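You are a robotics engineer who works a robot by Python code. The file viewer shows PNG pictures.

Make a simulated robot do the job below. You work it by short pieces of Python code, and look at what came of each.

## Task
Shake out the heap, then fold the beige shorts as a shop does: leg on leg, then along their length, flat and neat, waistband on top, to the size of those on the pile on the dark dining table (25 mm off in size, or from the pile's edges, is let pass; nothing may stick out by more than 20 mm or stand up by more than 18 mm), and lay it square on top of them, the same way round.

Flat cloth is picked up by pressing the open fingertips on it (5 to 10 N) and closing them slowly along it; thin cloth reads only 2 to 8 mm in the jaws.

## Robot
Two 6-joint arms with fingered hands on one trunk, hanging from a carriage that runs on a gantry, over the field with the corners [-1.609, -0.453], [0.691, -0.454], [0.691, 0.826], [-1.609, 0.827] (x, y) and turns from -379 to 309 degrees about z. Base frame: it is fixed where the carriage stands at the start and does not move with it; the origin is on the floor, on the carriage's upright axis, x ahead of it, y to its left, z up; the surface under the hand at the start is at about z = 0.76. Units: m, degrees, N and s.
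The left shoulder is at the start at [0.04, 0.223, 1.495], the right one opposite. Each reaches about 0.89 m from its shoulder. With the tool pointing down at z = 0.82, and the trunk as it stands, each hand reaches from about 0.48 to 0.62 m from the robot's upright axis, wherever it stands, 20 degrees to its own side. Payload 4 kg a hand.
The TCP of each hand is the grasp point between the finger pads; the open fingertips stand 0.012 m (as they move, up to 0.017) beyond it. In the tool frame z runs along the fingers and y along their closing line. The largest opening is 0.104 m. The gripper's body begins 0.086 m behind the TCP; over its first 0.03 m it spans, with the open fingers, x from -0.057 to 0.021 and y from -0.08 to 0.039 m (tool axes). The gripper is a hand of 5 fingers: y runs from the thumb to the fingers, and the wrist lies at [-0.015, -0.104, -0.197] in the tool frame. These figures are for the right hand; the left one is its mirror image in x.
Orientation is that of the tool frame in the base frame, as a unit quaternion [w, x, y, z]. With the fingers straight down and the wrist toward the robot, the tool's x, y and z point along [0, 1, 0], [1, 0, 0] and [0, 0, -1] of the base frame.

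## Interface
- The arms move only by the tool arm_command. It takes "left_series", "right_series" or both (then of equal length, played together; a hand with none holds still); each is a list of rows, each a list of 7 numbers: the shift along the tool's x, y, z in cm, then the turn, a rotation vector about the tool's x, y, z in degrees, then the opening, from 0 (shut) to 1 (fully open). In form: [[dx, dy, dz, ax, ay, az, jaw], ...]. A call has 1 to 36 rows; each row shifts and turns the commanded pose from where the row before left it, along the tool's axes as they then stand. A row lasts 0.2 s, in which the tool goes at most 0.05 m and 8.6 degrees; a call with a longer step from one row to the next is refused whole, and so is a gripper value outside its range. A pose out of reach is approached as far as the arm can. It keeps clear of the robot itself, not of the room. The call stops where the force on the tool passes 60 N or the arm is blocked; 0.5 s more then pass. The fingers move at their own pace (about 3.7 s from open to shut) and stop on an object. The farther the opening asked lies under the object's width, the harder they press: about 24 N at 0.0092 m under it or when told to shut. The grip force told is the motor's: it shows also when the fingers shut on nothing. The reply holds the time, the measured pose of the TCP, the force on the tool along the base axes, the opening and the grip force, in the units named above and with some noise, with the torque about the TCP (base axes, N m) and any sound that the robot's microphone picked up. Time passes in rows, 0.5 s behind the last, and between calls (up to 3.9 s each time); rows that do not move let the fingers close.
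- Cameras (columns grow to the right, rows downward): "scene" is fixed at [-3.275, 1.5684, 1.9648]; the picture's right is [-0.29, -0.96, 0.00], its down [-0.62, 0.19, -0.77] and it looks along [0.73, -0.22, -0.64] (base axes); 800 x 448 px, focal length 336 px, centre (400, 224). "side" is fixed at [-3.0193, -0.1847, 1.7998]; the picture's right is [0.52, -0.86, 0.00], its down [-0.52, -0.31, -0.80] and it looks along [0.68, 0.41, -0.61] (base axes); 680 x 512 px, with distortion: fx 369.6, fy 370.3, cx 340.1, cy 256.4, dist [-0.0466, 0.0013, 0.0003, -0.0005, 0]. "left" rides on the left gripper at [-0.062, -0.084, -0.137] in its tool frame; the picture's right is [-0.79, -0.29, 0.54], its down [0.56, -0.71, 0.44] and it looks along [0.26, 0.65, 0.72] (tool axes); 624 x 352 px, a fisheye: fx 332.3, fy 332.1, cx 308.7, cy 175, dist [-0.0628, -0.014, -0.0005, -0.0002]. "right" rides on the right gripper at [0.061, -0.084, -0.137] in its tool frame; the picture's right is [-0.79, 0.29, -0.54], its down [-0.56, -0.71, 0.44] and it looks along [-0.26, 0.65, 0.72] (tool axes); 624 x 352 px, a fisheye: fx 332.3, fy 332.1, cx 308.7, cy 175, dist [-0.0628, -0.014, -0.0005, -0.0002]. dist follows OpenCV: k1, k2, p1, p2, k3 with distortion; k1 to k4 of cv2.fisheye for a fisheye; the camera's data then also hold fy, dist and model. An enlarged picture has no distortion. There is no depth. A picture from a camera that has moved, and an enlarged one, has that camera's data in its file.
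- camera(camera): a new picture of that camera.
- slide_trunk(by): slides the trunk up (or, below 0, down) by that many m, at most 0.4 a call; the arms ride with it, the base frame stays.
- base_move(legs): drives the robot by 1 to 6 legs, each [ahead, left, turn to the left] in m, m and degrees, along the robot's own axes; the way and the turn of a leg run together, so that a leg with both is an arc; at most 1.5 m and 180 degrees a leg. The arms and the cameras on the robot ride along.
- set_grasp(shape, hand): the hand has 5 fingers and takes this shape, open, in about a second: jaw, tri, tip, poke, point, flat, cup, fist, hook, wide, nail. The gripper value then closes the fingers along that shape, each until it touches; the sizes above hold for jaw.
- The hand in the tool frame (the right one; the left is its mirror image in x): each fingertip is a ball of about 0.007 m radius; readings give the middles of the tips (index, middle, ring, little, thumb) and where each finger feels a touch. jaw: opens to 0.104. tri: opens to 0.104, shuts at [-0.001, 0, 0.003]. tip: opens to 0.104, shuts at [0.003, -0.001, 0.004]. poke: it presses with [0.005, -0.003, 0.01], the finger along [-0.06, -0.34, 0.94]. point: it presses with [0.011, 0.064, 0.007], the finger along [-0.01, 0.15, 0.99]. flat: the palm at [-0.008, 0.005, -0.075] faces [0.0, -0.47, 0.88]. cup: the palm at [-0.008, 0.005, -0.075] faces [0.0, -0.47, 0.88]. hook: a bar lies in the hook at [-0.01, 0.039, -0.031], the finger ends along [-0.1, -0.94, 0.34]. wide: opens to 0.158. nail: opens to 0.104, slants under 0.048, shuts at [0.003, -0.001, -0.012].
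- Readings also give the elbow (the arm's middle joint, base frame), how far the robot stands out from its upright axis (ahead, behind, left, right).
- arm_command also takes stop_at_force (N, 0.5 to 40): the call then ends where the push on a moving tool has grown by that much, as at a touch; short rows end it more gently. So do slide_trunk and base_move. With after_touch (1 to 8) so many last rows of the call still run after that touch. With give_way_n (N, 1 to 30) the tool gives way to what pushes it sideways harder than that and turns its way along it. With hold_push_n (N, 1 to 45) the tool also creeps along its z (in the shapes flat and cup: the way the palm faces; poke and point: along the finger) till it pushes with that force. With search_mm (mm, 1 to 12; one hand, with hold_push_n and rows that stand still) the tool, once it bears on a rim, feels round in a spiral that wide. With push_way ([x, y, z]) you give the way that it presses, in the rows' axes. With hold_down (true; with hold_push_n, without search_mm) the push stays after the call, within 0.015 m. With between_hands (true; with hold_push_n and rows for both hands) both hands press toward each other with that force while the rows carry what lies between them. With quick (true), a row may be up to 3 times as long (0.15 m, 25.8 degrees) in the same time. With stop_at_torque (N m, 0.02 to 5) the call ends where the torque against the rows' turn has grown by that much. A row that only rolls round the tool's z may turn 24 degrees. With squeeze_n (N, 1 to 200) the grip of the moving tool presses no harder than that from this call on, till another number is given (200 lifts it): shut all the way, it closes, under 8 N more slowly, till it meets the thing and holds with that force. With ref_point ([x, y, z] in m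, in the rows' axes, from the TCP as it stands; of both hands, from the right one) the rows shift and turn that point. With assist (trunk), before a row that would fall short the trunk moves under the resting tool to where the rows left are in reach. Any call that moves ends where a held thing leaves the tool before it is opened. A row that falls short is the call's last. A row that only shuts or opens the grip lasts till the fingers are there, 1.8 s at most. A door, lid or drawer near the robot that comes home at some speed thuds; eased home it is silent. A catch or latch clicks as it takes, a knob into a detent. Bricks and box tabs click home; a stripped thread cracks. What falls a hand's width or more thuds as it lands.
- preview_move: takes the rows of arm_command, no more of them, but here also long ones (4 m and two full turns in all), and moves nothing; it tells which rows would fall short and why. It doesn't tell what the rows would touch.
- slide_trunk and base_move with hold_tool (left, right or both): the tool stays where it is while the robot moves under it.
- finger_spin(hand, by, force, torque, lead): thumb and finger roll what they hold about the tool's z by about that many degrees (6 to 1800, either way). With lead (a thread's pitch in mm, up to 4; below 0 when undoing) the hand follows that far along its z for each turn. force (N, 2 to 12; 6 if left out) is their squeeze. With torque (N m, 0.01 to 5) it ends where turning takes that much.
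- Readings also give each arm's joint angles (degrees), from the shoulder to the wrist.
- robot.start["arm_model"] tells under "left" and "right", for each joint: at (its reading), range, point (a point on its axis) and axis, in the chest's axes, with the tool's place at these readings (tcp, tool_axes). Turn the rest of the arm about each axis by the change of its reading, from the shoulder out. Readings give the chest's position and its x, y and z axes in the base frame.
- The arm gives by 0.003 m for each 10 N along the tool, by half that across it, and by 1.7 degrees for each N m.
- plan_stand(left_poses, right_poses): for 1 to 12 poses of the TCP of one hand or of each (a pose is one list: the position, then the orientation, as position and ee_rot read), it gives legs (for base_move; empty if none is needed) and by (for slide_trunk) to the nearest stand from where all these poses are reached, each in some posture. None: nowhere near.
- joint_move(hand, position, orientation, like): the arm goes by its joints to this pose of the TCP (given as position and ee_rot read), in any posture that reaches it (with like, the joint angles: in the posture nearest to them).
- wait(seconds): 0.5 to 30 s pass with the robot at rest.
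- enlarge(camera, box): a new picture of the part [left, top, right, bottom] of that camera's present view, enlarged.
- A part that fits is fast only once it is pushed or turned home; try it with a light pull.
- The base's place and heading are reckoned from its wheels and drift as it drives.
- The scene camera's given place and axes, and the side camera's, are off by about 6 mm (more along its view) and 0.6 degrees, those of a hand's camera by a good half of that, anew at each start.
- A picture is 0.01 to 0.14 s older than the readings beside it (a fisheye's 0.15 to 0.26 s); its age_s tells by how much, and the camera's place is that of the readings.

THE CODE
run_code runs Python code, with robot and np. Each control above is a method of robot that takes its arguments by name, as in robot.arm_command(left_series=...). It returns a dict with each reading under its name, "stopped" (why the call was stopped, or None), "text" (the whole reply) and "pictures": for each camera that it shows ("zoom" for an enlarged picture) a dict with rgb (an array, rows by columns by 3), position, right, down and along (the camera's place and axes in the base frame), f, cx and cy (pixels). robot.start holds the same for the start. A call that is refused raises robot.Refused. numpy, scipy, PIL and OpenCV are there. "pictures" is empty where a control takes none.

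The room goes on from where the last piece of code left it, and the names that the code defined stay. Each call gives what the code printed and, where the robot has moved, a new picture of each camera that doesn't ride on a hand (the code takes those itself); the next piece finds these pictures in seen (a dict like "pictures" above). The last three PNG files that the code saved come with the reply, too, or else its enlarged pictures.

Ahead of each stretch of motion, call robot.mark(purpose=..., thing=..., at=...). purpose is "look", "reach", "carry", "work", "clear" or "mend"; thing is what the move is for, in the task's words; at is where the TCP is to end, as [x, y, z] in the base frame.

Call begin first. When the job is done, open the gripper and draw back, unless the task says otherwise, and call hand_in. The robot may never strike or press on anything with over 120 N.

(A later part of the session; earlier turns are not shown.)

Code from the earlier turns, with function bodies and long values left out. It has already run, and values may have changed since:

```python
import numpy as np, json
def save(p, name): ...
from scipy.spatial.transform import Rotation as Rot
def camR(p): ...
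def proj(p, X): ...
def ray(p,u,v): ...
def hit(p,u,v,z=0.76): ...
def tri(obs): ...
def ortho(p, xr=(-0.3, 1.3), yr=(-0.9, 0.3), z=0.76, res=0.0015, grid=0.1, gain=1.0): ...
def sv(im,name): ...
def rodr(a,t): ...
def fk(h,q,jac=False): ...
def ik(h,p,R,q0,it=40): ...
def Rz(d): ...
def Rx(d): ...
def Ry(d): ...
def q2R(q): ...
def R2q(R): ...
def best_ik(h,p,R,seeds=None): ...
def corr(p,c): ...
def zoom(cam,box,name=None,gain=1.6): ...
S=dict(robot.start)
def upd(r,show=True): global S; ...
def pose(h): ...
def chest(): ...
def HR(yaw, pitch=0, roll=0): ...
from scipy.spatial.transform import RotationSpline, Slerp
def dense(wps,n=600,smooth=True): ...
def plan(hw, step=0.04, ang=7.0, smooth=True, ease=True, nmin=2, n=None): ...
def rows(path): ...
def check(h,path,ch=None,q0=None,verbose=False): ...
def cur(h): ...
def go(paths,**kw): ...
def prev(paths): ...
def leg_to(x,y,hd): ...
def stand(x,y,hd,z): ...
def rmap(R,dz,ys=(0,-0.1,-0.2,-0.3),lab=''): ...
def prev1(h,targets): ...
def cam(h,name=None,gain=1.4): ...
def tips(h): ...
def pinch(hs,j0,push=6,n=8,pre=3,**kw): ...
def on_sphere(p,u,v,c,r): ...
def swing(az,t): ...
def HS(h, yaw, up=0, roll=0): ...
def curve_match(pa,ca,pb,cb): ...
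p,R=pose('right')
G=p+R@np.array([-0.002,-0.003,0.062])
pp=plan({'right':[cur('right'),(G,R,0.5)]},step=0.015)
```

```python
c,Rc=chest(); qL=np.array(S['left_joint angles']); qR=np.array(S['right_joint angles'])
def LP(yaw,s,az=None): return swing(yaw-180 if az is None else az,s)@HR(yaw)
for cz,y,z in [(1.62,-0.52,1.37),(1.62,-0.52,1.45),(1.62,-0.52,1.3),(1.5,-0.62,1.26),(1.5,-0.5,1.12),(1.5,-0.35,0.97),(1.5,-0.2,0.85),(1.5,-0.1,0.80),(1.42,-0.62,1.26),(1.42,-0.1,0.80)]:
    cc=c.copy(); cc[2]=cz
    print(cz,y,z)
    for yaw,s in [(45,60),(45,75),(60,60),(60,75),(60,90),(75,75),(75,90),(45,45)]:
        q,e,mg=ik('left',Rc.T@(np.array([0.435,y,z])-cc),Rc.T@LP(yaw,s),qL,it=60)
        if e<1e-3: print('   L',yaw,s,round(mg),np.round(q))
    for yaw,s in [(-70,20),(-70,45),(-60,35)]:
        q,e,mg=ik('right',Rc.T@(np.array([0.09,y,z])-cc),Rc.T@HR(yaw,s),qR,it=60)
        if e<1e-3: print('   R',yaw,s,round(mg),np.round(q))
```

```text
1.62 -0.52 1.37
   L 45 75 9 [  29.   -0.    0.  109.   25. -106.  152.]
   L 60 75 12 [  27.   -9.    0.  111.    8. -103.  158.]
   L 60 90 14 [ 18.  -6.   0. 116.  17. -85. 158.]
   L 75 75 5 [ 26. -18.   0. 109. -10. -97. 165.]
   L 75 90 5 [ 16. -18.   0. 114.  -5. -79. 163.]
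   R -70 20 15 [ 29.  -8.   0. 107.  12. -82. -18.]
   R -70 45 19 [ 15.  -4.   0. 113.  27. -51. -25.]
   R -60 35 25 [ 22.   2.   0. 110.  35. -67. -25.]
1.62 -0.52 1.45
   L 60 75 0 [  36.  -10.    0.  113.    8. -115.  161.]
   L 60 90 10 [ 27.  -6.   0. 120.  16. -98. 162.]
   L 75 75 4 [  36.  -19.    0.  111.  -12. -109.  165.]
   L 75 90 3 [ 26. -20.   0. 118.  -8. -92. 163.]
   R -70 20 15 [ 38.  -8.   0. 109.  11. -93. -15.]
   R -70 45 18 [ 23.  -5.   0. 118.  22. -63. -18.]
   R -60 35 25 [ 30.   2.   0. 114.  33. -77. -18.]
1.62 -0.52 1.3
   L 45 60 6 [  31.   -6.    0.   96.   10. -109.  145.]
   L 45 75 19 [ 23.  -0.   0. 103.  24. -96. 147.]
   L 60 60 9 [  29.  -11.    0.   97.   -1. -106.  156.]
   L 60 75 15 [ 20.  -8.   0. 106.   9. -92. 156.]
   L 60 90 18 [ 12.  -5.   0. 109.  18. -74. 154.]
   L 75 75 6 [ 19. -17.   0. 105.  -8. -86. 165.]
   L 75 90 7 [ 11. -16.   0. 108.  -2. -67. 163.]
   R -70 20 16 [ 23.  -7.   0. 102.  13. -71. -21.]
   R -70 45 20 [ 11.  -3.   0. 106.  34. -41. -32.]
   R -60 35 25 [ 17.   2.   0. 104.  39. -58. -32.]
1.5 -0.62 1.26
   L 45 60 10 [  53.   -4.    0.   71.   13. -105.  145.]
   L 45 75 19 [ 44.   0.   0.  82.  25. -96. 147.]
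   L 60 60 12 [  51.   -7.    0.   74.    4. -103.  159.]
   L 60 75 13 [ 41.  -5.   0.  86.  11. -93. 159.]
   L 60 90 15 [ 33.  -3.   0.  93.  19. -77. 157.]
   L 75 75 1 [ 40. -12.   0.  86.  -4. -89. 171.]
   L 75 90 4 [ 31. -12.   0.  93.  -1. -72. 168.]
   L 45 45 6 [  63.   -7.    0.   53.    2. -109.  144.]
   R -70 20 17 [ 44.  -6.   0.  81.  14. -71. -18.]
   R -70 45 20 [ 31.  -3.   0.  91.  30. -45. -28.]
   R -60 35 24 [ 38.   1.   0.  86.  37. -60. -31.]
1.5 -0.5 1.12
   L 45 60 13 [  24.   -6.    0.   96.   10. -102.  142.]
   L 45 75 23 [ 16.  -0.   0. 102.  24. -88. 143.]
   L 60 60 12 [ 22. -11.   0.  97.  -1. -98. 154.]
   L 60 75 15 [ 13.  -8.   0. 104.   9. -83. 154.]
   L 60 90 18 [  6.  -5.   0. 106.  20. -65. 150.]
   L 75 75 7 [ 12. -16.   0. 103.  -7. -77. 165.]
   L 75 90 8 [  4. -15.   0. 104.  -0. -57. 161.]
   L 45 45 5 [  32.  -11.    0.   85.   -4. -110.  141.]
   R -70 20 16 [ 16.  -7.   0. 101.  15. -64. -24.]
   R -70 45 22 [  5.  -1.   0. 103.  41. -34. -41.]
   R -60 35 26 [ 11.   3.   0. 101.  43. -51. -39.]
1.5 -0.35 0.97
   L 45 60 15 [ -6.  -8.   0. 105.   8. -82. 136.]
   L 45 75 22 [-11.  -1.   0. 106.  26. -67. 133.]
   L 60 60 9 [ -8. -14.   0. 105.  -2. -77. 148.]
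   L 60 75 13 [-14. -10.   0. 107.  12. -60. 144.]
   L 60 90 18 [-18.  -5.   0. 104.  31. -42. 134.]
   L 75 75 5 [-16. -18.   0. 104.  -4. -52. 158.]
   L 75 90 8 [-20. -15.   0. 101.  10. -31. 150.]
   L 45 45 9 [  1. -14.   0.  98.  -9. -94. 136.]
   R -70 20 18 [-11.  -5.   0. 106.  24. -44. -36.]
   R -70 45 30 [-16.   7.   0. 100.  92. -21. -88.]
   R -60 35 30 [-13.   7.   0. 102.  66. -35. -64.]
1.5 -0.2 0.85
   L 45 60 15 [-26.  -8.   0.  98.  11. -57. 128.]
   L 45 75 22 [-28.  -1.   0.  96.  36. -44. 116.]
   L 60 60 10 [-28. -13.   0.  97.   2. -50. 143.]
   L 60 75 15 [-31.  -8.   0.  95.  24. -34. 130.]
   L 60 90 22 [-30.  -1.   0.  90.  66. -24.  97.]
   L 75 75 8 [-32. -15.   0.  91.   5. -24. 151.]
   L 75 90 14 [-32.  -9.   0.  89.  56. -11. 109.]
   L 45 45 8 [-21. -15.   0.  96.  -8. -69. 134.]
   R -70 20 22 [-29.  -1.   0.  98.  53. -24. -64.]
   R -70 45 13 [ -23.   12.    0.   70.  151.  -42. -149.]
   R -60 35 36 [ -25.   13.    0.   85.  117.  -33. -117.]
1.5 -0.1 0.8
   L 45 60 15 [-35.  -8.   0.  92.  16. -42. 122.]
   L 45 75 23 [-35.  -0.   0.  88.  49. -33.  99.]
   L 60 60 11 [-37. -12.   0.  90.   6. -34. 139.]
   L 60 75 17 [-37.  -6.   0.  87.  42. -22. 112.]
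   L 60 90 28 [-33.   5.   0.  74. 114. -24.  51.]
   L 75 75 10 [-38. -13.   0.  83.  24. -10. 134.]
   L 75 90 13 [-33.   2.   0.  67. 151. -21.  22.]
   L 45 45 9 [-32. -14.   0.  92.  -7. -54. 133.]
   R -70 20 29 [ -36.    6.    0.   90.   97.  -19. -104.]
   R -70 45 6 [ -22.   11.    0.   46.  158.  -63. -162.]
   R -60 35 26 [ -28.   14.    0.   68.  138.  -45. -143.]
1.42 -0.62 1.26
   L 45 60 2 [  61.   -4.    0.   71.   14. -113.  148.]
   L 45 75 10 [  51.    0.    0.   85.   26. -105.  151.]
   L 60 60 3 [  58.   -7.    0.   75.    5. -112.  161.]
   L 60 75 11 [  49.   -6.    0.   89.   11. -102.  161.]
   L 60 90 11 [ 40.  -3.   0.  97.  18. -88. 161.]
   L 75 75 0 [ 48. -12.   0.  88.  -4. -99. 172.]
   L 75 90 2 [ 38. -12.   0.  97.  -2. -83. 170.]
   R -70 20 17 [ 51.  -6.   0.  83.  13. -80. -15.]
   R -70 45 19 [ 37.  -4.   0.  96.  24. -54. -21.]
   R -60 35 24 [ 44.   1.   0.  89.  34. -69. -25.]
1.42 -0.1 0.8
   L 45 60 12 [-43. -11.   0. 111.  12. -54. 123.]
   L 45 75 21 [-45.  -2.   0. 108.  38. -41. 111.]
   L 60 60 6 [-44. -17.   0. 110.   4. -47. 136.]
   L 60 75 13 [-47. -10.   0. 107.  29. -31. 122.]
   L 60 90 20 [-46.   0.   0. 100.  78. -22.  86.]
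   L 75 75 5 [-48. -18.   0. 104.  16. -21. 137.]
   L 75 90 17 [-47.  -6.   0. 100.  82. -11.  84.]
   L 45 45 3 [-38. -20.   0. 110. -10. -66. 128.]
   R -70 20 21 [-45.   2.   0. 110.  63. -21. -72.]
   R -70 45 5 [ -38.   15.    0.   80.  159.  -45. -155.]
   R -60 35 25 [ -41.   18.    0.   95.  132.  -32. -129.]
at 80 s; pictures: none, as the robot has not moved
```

```python
def mid(Ra,Rb,s=0.5): return Slerp([0,1],Rot.from_matrix([Ra,Rb]))(s).as_matrix()
RLt=LP(50,77); RRt=HR(-70,30)
pp=plan({'left':[cur('left'),(np.array([0.39,-0.55,1.43]),mid(pose('left')[1],RLt),0),(np.array([0.43,-0.50,1.35]),RLt,0)],
         'right':[cur('right'),(np.array([0.15,-0.50,1.23]),mid(pose('right')[1],RRt),0),(np.array([0.095,-0.50,1.35]),RRt,0)]},step=0.025,ang=5)
for h in pp: print(len(pp[h]),check(h,pp[h]))
print(np.round([np.linalg.norm(a[0]-b[0]) for a,b in zip(pp['left'],pp['right'])],3))
def run(pp,**kw):
    t=robot.preview_move(**{h+'_series':rows(p)[:36] for h,p in pp.items()})['text']
    if 'every row is in reach' in t and 'fall short' not in t: return go(pp,**kw)
    print('NOT RUN:',t); return None
robot.mark(purpose='work',thing='shake out the beige shorts',at=[0.43,-0.50,1.35])
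if run(pp):
    s9=zoom('side',[570,20,680,170],'s9.png',1.8)
    c9=zoom('scene',[455,0,555,90],'c9.png',1.8)
    r5=cam('right','r5.png',1.7)
```

```text
23 {'margin': np.float64(3.6), 'err': np.float64(0.0002), 'dq': np.float64(2.4), 'q': array([  22.3,   -3.8,    0. ,  113.5,   19.8, -101.7,  152.9]), 'elmin': array([ 0.443, -0.239,  1.314]), 'elmax': array([ 0.474, -0.105,  1.445])}
23 {'margin': np.float64(14.8), 'err': np.float64(0.0002), 'dq': np.float64(4.3), 'q': array([ 18.3,  -7.6,   0. , 113.6,  16.4, -69.2, -20.9]), 'elmin': array([ 0.082, -0.084,  1.296]), 'elmax': array([ 0.101, -0.045,  1.315])}
[0.346 0.344 0.342 0.338 0.335 0.331 0.328 0.325 0.322 0.32  0.318 0.316
 0.315 0.314 0.313 0.313 0.314 0.316 0.319 0.323 0.328 0.333 0.335]
t 84.3 stopped None base [0.2829, 0.1022, -92.6] chest [0.2827, 0.1016, 1.6207]
  left [0.4293, -0.5007, 1.3505] F [-3.2, -0.4, -1.2] w 0.0 g 24.3 q [22.2, -3.5, 0.0, 113.5, 20.6, -101.4, 153.0] el [0.476, -0.105, 1.314]
  right [0.0958, -0.5004, 1.35] F [2.7, -0.4, -0.9] w 0.0 g 23.6 q [18.5, -7.8, 0.0, 113.5, 16.1, -69.5, -20.7] el [0.099, -0.068, 1.307]
at 85 s; pictures: scene, side, s9.png, c9.png, r5.png
```

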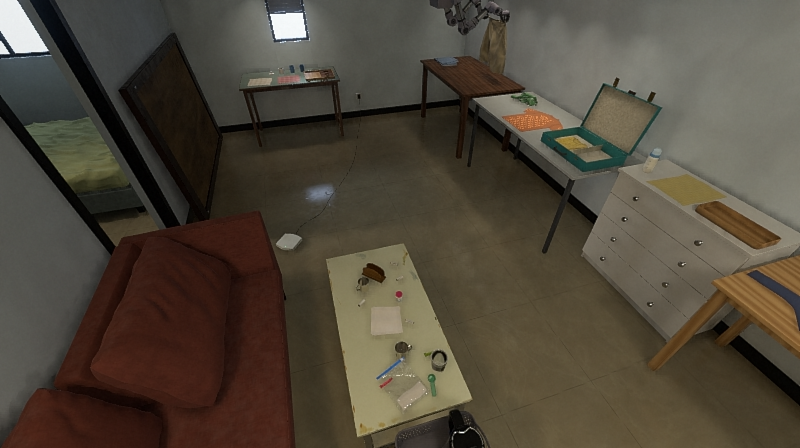

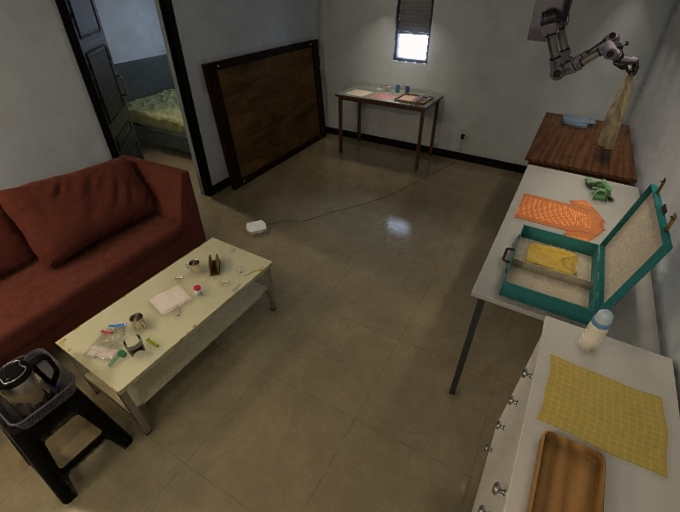

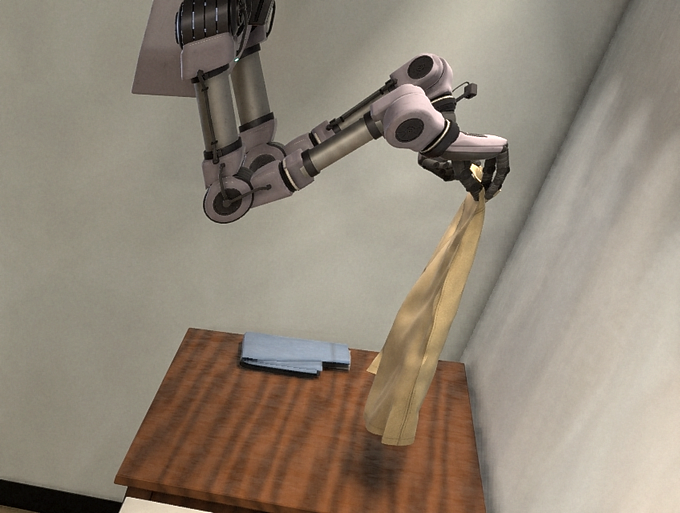

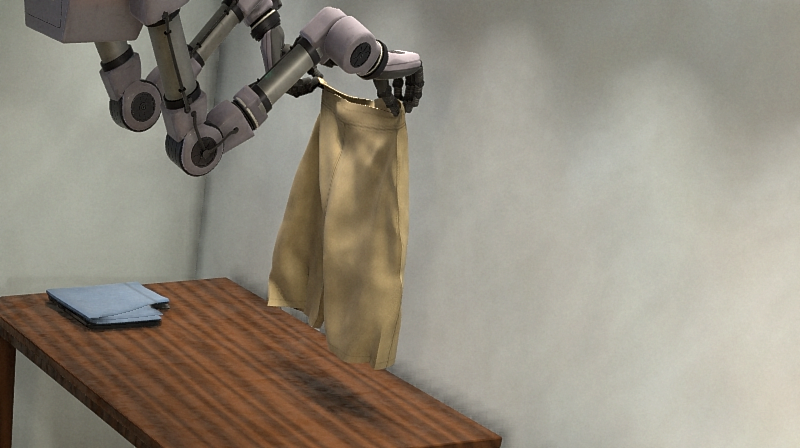

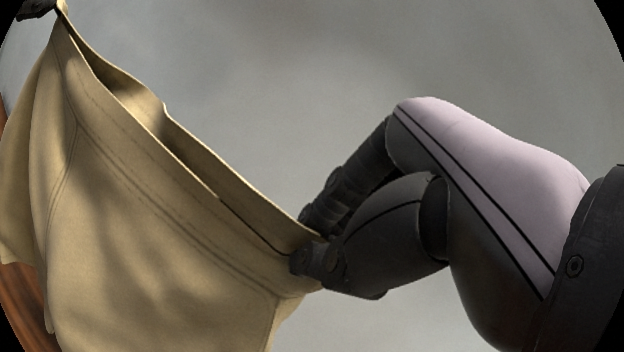

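```python
pl,Rl=pose('left'); pr,Rr=pose('right')
offs=[(0,0.0,0.01),(0,-0.045,0.055),(0,-0.045,0.055),(0,0.025,-0.035),(0,0.025,-0.035),(0,-0.045,0.055),(0,-0.045,0.055),(0,0.025,-0.035),(0,0.025,-0.035),(0,0,-0.02),(0,-0.01,-0.015)]
pp={'left':[cur('left')]+[(pl+np.array(o)+[-0.003,0,0],Rl,0) for o in offs],'right':[cur('right')]+[(pr+np.array(o)+[0.003,0,0],Rr,0) for o in offs]}
for h in pp: print(check(h,pp[h]))
if run(pp,quick=True):
    c9=zoom('scene',[465,5,535,85],'c9.png',1.8)
    s9=zoom('side',[580,50,660,160],'s9.png',1.8)
    r5=zoom('right',[0,0,340,352],'r5.png',1.7)
```

```text
{'margin': np.float64(10.0), 'err': np.float64(0.0002), 'dq': np.float64(18.1), 'q': array([ 22.3,  -3.8,   0. , 110.1,  20.1, -98.4, 151.7]), 'elmin': array([ 0.471, -0.163,  1.299]), 'elmax': array([ 0.476, -0.068,  1.352])}
{'margin': np.float64(14.4), 'err': np.float64(0.0002), 'dq': np.float64(17.9), 'q': array([ 18.6,  -7.9,   0. , 110.2,  16.4, -66.4, -21.8]), 'elmin': array([ 0.097, -0.126,  1.294]), 'elmax': array([ 0.105, -0.031,  1.34 ])}
t 91.4 stopped None base [0.2829, 0.1022, -92.6] chest [0.2826, 0.1017, 1.6207]
  left [0.4266, -0.511, 1.3349] F [-1.7, -0.2, -1.4] w 0.0 g 24.4 q [22.3, -3.7, 0.0, 110.0, 20.0, -98.3, 151.7] el [0.474, -0.105, 1.315]
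  right [0.0974, -0.5104, 1.3344] F [0.8, -0.2, -1.0] w 0.0 g 24.4 q [18.4, -7.7, 0.0, 110.1, 16.6, -66.1, -21.7] el [0.098, -0.067, 1.307]
at 92 s; pictures: scene, side, c9.png, s9.png, r5.png
```

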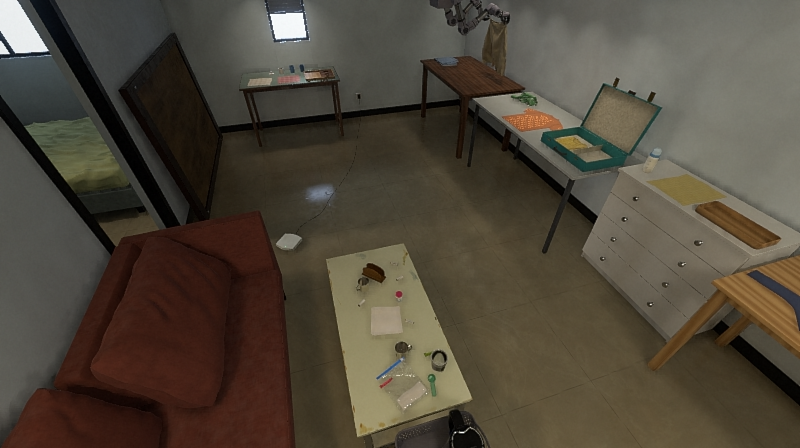

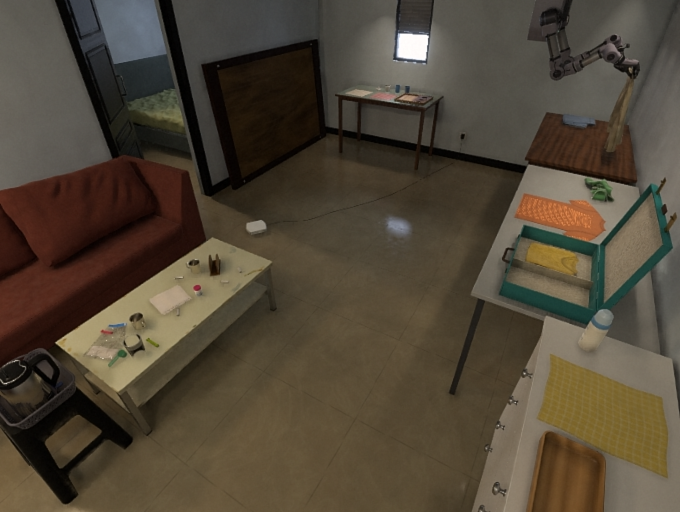

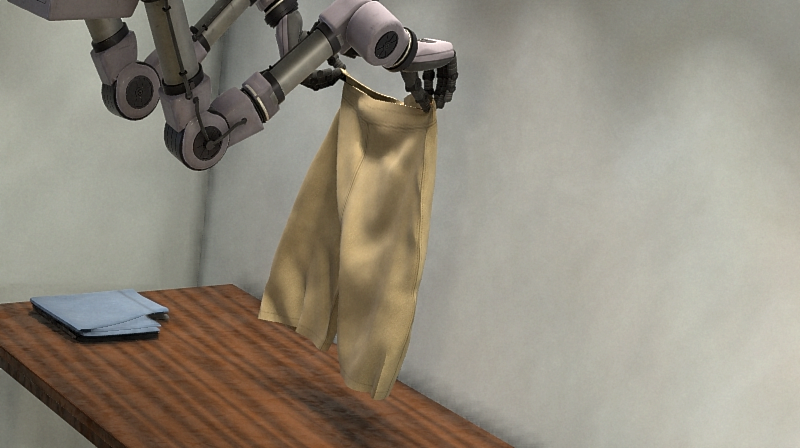

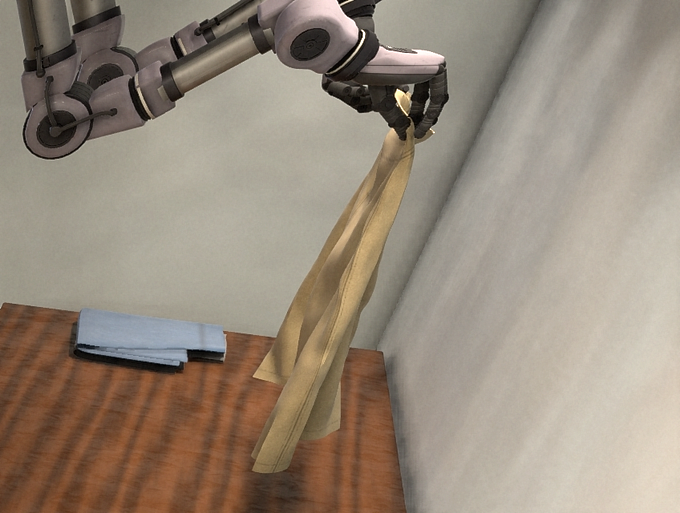

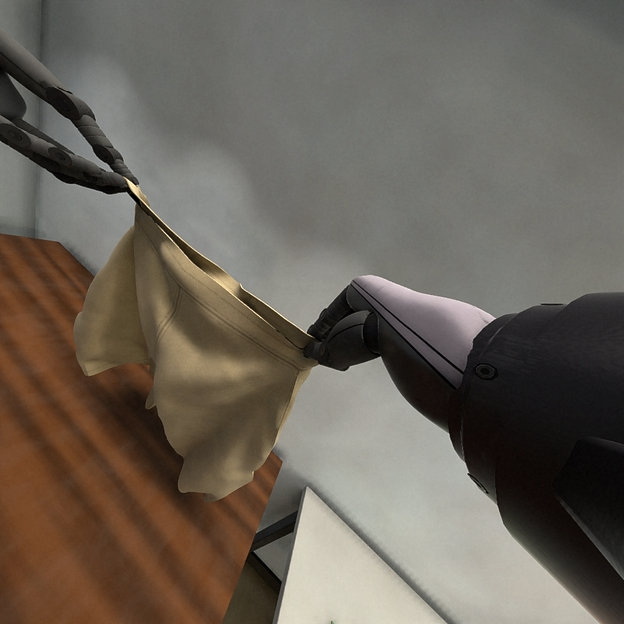

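```python
c9=zoom('scene',[465,5,535,85],'c9.png',1.8)
s9=zoom('side',[580,50,660,160],'s9.png',1.8)
c,Rc=chest()
def lay(cz,z0):
    W=[(-0.51,z0,77,30),(-0.60,1.285,77,35),(-0.665,1.262,76,38),(-0.62,1.215,75,38),(-0.42,1.02,72,33),(-0.25,0.865,68,28),(-0.16,0.82,66,25),(-0.09,0.808,65,22)]
    L=[(np.array([0.428,y,z]),LP(50,s),0) for y,z,s,_ in W]
    Rr=[(np.array([0.096,y,z-(0.015 if i>=6 else 0)]),HR(-70-5*i/7,pt),0) for i,(y,z,_,pt) in enumerate(W)]
    return plan({'left':L,'right':Rr},step=0.03)
for cz in (1.56,1.54):
    pp=lay(cz,1.335-(1.62-cz)); cc=c.copy(); cc[2]=cz
    for h in pp: print(cz,len(pp[h]),check(h,pp[h],(cc,Rc)))
```

```text
1.56 34 {'margin': np.float64(16.3), 'err': np.float64(0.0002), 'dq': np.float64(10.4), 'q': array([-30.4,  -6.5,   0. ,  76.1,  28.7, -27.1, 114.5]), 'elmin': array([ 0.471, -0.213,  1.216]), 'elmax': array([0.483, 0.2  , 1.34 ])}
1.56 34 {'margin': np.float64(15.6), 'err': np.float64(0.0001), 'dq': np.float64(13.8), 'q': array([ -23.8,    7.4,    0. ,   56.5,  148.1,  -31.1, -153.5]), 'elmin': array([ 0.019, -0.162,  1.215]), 'elmax': array([0.096, 0.183, 1.306])}
1.54 34 {'margin': np.float64(15.8), 'err': np.float64(0.0002), 'dq': np.float64(10.0), 'q': array([-33.3,  -7.2,   0. ,  82.1,  25.7, -30. , 117.2]), 'elmin': array([ 0.468, -0.216,  1.196]), 'elmax': array([0.483, 0.216, 1.323])}
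1.54 34 {'margin': np.float64(15.6), 'err': np.float64(0.0001), 'dq': np.float64(14.5), 'q': array([ -28.3,    7.6,    0. ,   66.7,  143.2,  -26.1, -147.4]), 'elmin': array([ 0.018, -0.163,  1.196]), 'elmax': array([0.096, 0.208, 1.287])}
at 96 s; pictures: c9.png, s9.png
```

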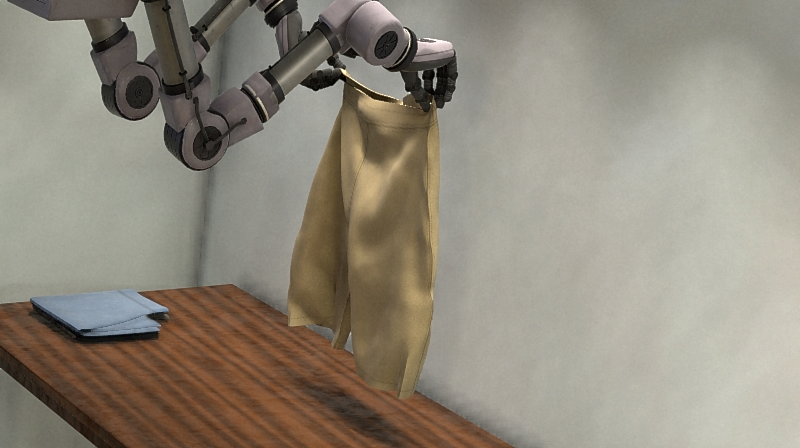

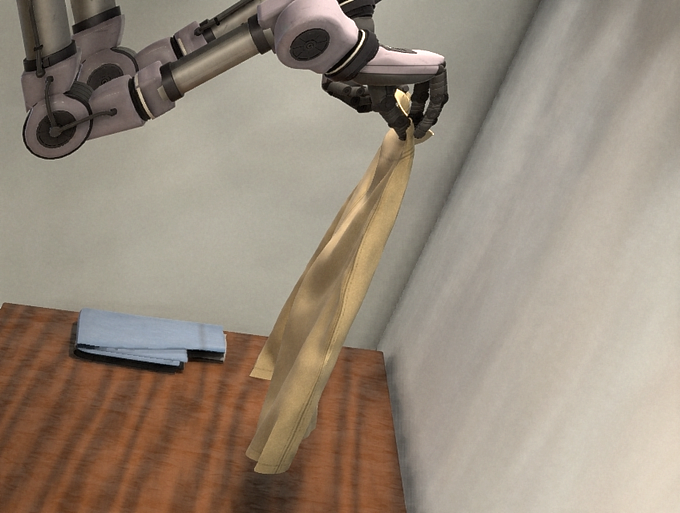

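```python
print(tri([(c9,289,326),(s9,250,377)]), tri([(c9,403,399),(s9,277,474)]), tri([(c9,336,349),(s9,305,440)]), tri([(c9,367,382),(s9,246,455)]))
```

```text
(array([ 0.4197, -0.4752,  0.8859]), [0.0006509720506805187, 0.000650972050680373]) (array([ 0.0423, -0.5318,  0.8477]), [0.0018299030612939369, 0.0018299030612939802]) (array([ 0.4175, -0.5927,  0.8145]), [0.017243943076486218, 0.01724394307648604]) (array([ 0.1065, -0.4875,  0.8569]), [0.005435827118883335, 0.005435827118883184])
at 96 s; pictures: none, as the robot has not moved
```

```python
robot.mark(purpose='work',thing='lay the beige shorts out flat',at=[0.428,-0.09,0.808])
upd(robot.slide_trunk(by=-0.055))
W=[(-0.60,1.295,77,35),(-0.665,1.28,76,38),(-0.62,1.235,75,38),(-0.42,1.03,72,33),(-0.26,0.875,68,28),(-0.17,0.822,66,24),(-0.09,0.808,65,20)]
L=[cur('left')]+[(np.array([0.429,y,z]),LP(50,s),0) for y,z,s,_ in W]
Rr=[cur('right')]+[(np.array([0.096,y,z-(0.015 if i>=5 else 0)]),HR(-70-5*i/6,pt),0) for i,(y,z,_,pt) in enumerate(W)]
pp=plan({'left':L,'right':Rr},step=0.03)
for h in pp: print(len(pp[h]),check(h,pp[h]))
if run(pp):
    c9=zoom('scene',[440,45,530,100],'c9.png',1.8)
    s9=zoom('side',[530,105,640,185],'s9.png',1.8)
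    r5=cam('right','r5.png',1.5)
```

```text
t 97.3 stopped None base [0.2829, 0.1022, -92.6] chest [0.2827, 0.1017, 1.5655]
  left [0.4267, -0.5107, 1.2809] F [-1.1, -0.2, -1.5] w 0.0 g 24.2 q [22.3, -3.8, 0.0, 110.1, 20.0, -98.5, 151.8] el [0.474, -0.105, 1.259]
  right [0.0981, -0.5105, 1.2802] F [0.8, -0.3, -1.0] w 0.0 g 24.0 q [18.5, -7.9, 0.0, 110.2, 16.4, -66.1, -21.8] el [0.099, -0.067, 1.252]
35 {'margin': np.float64(16.5), 'err': np.float64(0.0002), 'dq': np.float64(10.1), 'q': array([-29.5,  -6.2,   0. ,  74.4,  29.9, -26.3, 113.6]), 'elmin': array([ 0.473, -0.214,  1.221]), 'elmax': array([0.484, 0.196, 1.346])}
35 {'margin': np.float64(15.1), 'err': np.float64(0.0002), 'dq': np.float64(12.7), 'q': array([ -23.6,    7.1,    0. ,   57.4,  145. ,  -28.4, -150.9]), 'elmin': array([ 0.02 , -0.163,  1.221]), 'elmax': array([0.1  , 0.182, 1.312])}
t 104.8 stopped None base [0.2829, 0.1022, -92.6] chest [0.2826, 0.1014, 1.5655]
  left [0.4285, -0.0903, 0.8077] F [-2.8, -0.9, -0.4] w 0.0 g 23.8 q [-29.5, -6.3, 0.0, 74.2, 29.7, -26.3, 113.8] el [0.472, 0.195, 1.253]
  right [0.0956, -0.0897, 0.7934] F [2.3, -0.7, 0.2] w 0.0 g 23.9 q [-23.6, 7.2, 0.0, 57.1, 145.4, -28.8, -151.0] el [0.02, 0.182, 1.241]
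at 105 s; pictures: scene, side, c9.png, s9.png, r5.png
```

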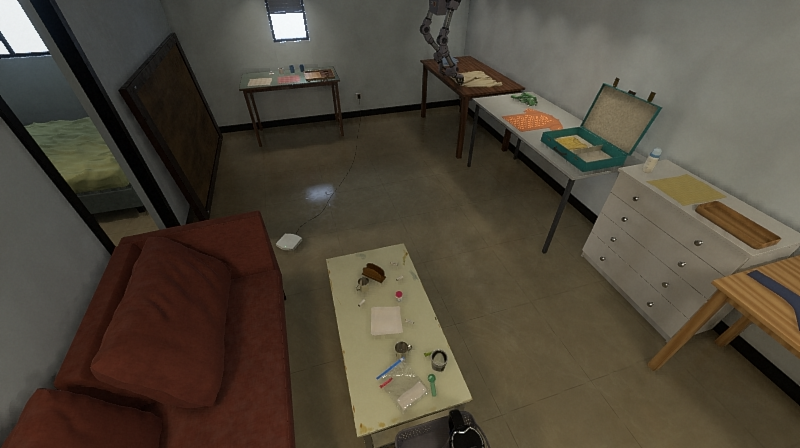

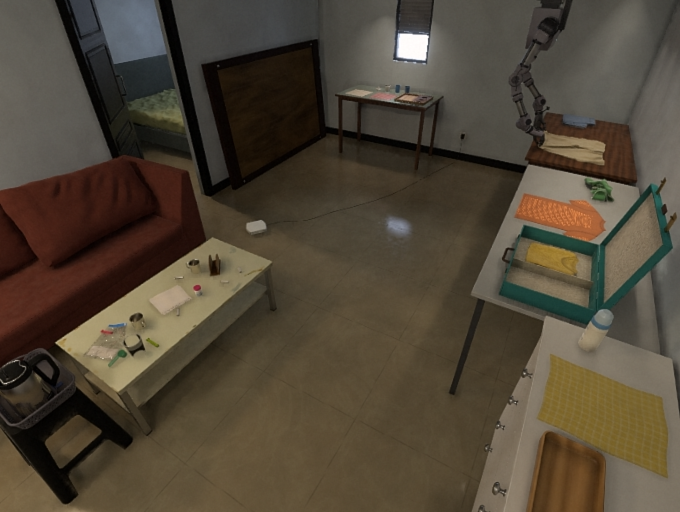

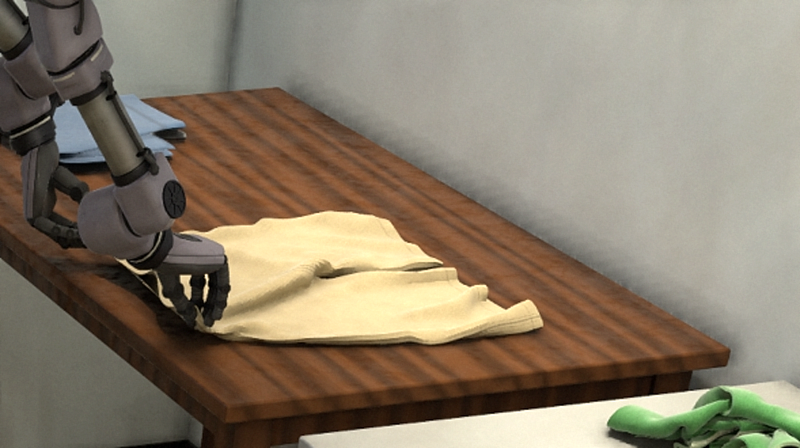

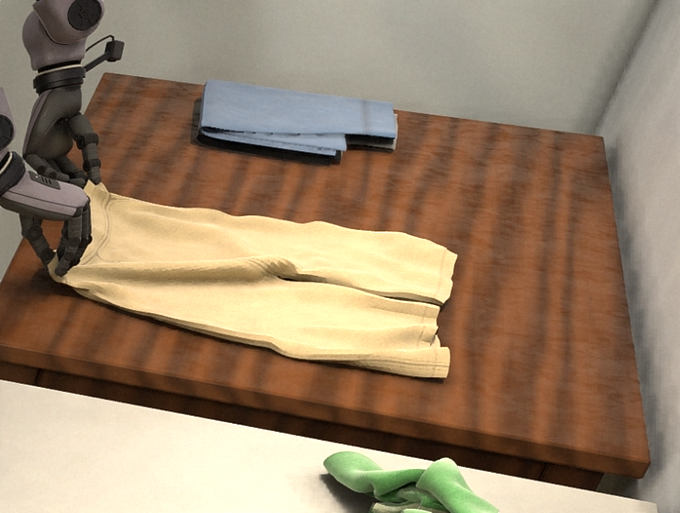

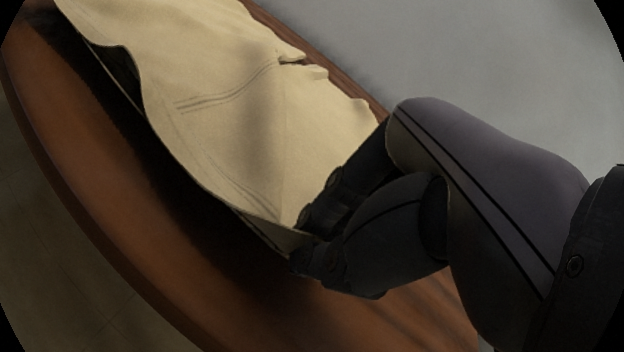

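```python
c9=zoom('scene',[450,58,515,95]); s9=zoom('side',[535,125,615,175])
def oo(ps,name,xr=(-0.12,0.66),yr=(-0.68,0.0),z=0.765,res=0.0011,gain=1.25,grid=0.05):
    sv(np.hstack([ortho(p,xr=xr,yr=yr,z=z,res=res,gain=gain,grid=grid) for p in ps]),name)
oo([c9,s9],'o1.png')
sv(np.clip(s9['rgb']*1.3,0,255).astype(np.uint8),'s9.png')
l9=cam('left','l9.png',1.3)
```

```text
at 105 s; pictures: o1.png, s9.png, l9.png
```

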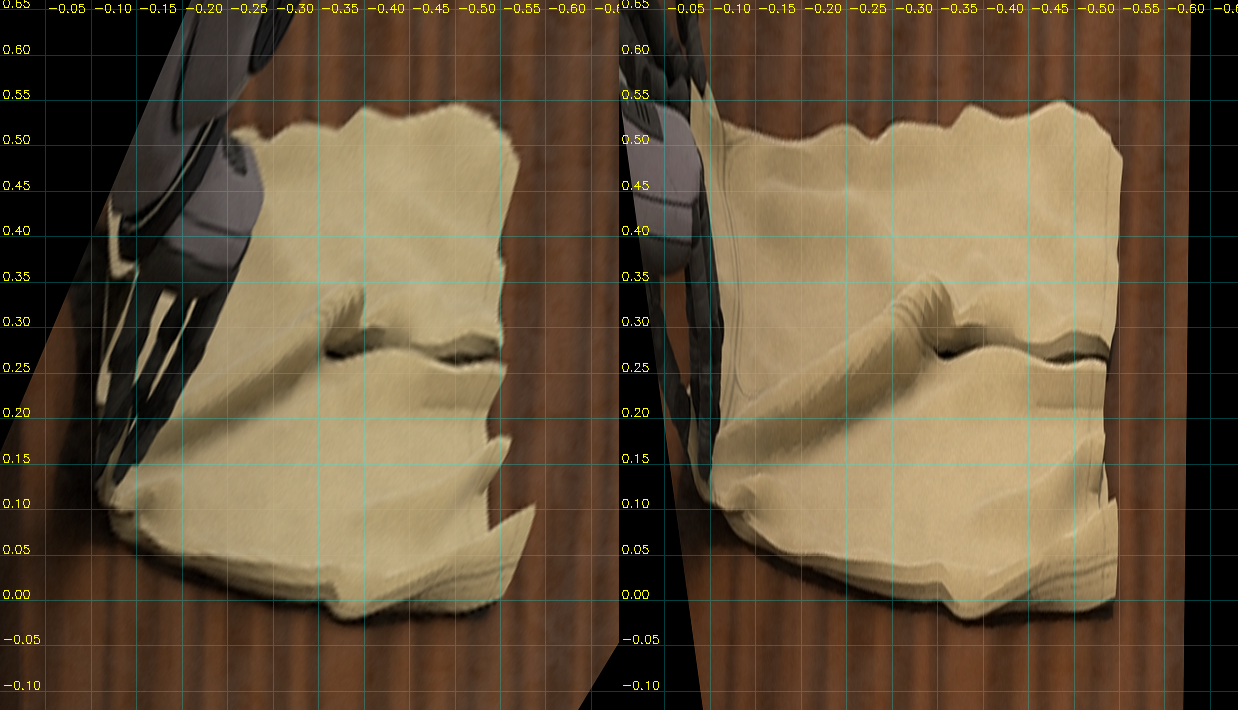

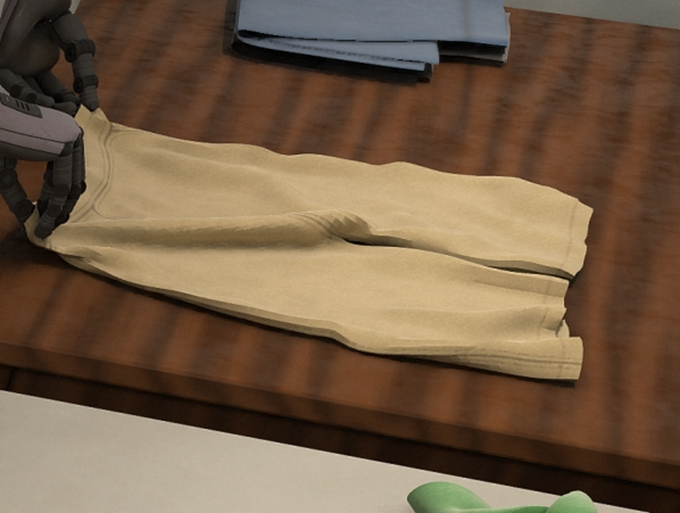

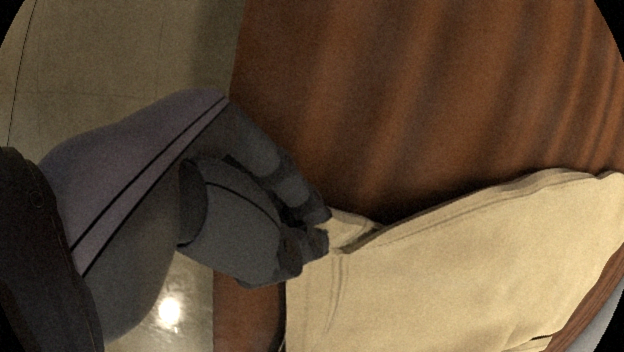

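```python
pl,Rl=pose('left'); pr,Rr=pose('right')
robot.mark(purpose='clear',thing='beige shorts',at=[0.49,-0.12,1.0])
pl1=pl+[-0.002,0,-0.004]; pr1=pr+[0.002,0,-0.006]
pp={'left':[cur('left'),(pl1,Rl,0.2),(pl1,Rl,0.2)],'right':[cur('right'),(pr1,Rr,0.25),(pr1,Rr,0.25)]}
p2=plan({'left':[(pl1,Rl,0.2),(pl1+[0.03,0.04,0.012],Rl,0.25)],'right':[(pr1,Rr,0.25),(pr1+[-0.004,0.022,0.045],Rr,0.3)]},step=0.015,ease=False)
for h in pp: pp[h]+=p2[h][1:]; print(check(h,pp[h]))
if run(pp):
    s9=zoom('side',[525,120,615,175],'s9.png',1.3)
    l9=cam('left','l9.png',1.3); r9=cam('right','r9.png',1.3)
```

```text
{'margin': np.float64(16.6), 'err': np.float64(0.0001), 'dq': np.float64(1.7), 'q': array([-35.1,  -2.8,   0. ,  78.4,  36.5, -25.8, 109.7]), 'elmin': array([0.471, 0.192, 1.251]), 'elmax': array([0.494, 0.225, 1.267])}
{'margin': np.float64(16.9), 'err': np.float64(0.0), 'dq': np.float64(6.3), 'q': array([ -33.7,    8. ,    0. ,   74.9,  138. ,  -22.1, -141.4]), 'elmin': array([0.017, 0.173, 1.238]), 'elmax': array([0.021, 0.237, 1.265])}
t 106.5 stopped None base [0.2829, 0.1022, -92.6] chest [0.2826, 0.1015, 1.5655]
  left [0.4577, -0.05, 0.8149] F [-0.4, -0.5, -0.1] w 0.0262 g 0.0 q [-35.0, -2.7, 0.0, 78.2, 36.8, -25.7, 109.5] el [0.495, 0.225, 1.267]
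  right [0.0941, -0.0676, 0.8329] F [-0.3, -0.5, 0.2] w 0.0272 g 0.1 q [-33.8, 8.0, 0.0, 75.4, 137.3, -21.8, -140.8] el [0.018, 0.238, 1.266]
at 106 s; pictures: scene, side, s9.png, l9.png, r9.png
```

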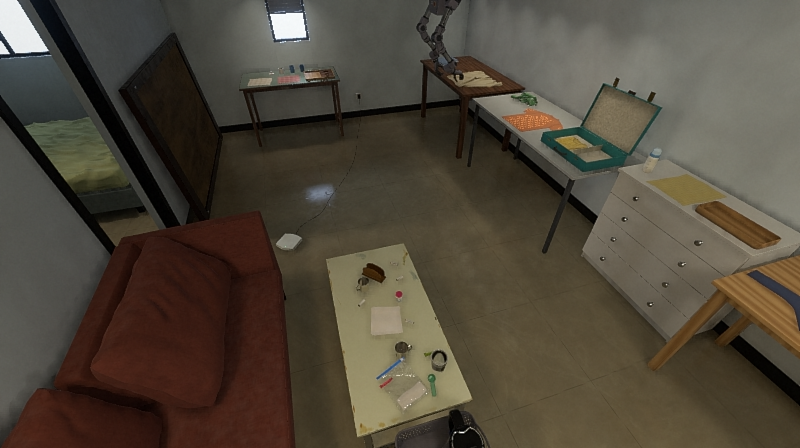

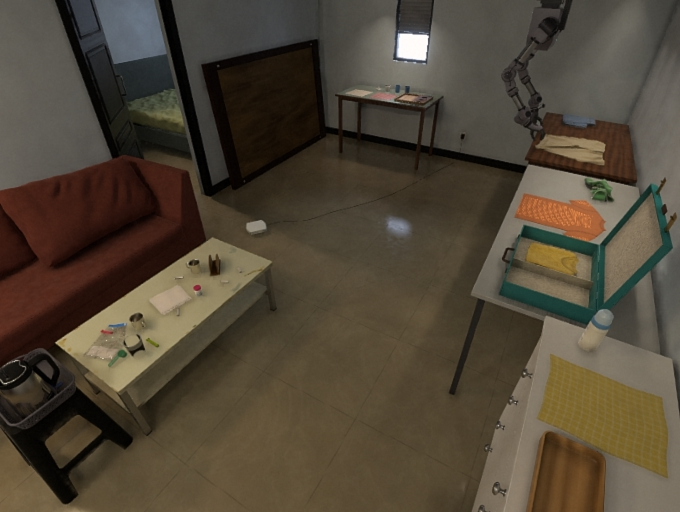

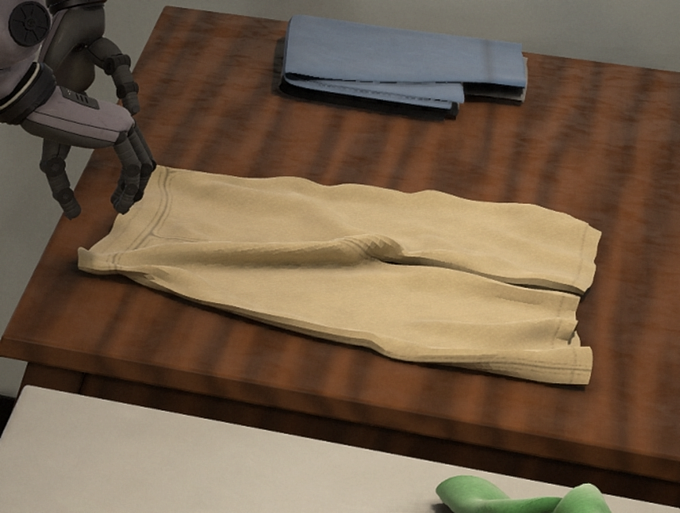

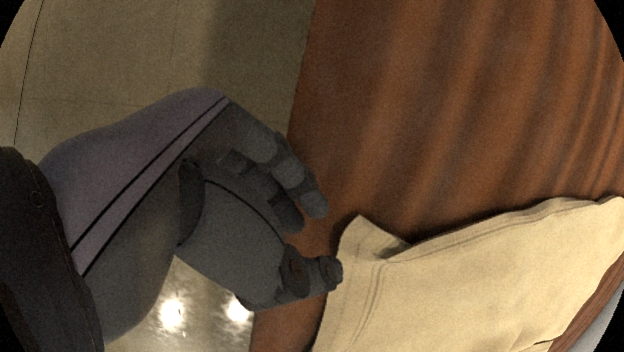

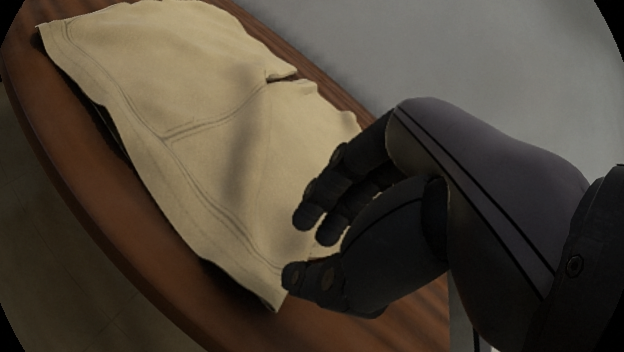

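```python
c,Rc=chest()
pl,Rl=pose('left'); pr,Rr=pose('right')
RL1=HR(-97,-8); RR1=HR(-88,-8)
pp=plan({'left':[cur('left'),(np.array([0.49,-0.06,0.88]),LP(20,55,-140),0.3),(np.array([0.52,-0.09,0.96]),swing(-120,25)@HR(-45),0.36),(np.array([0.535,-0.14,1.02]),RL1,0.4)],
         'right':[cur('right'),(np.array([0.07,-0.075,0.89]),HR(-78,10),0.33),(np.array([0.04,-0.09,0.96]),HR(-83,0),0.36),(np.array([0.01,-0.12,1.02]),RR1,0.4)]},step=0.04,ang=7.5)
for h in pp: print(len(pp[h]),check(h,pp[h]))
if run(pp):
    l10=cam('left','l10.png',1.3); r10=cam('right','r10.png',1.3)
    oo([l10,r10],'o1.png')
```

```text
25 {'margin': np.float64(14.9), 'err': np.float64(0.0002), 'dq': np.float64(43.7), 'q': array([-38.6,  -0.5,   0. , 125.9,   2.4, -58.4,  -5.7]), 'elmin': array([0.465, 0.225, 1.267]), 'elmax': array([0.517, 0.299, 1.325])}
25 {'margin': np.float64(18.3), 'err': np.float64(0.0002), 'dq': np.float64(34.6), 'q': array([-38.1,  -0.6,   0. , 125.7,   2.3, -58.7,  -5.6]), 'elmin': array([0.018, 0.238, 1.265]), 'elmax': array([0.094, 0.287, 1.298])}
t 111.9 stopped None base [0.2829, 0.1022, -92.6] chest [0.2827, 0.1015, 1.5655]
  left [0.5347, -0.1402, 1.0212] F [-0.2, -0.3, 0.4] w 0.0419 g 0.1 q [-38.7, -1.1, 0.0, 126.0, 1.7, -58.3, -5.9] el [0.505, 0.243, 1.278]
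  right [0.0098, -0.121, 1.0198] F [-0.1, 0.1, 0.0] w 0.0417 g 0.1 q [-37.8, -0.8, 0.0, 125.6, 1.9, -59.0, -6.0] el [0.071, 0.258, 1.275]
at 112 s; pictures: scene, side, l10.png, r10.png, o1.png
```

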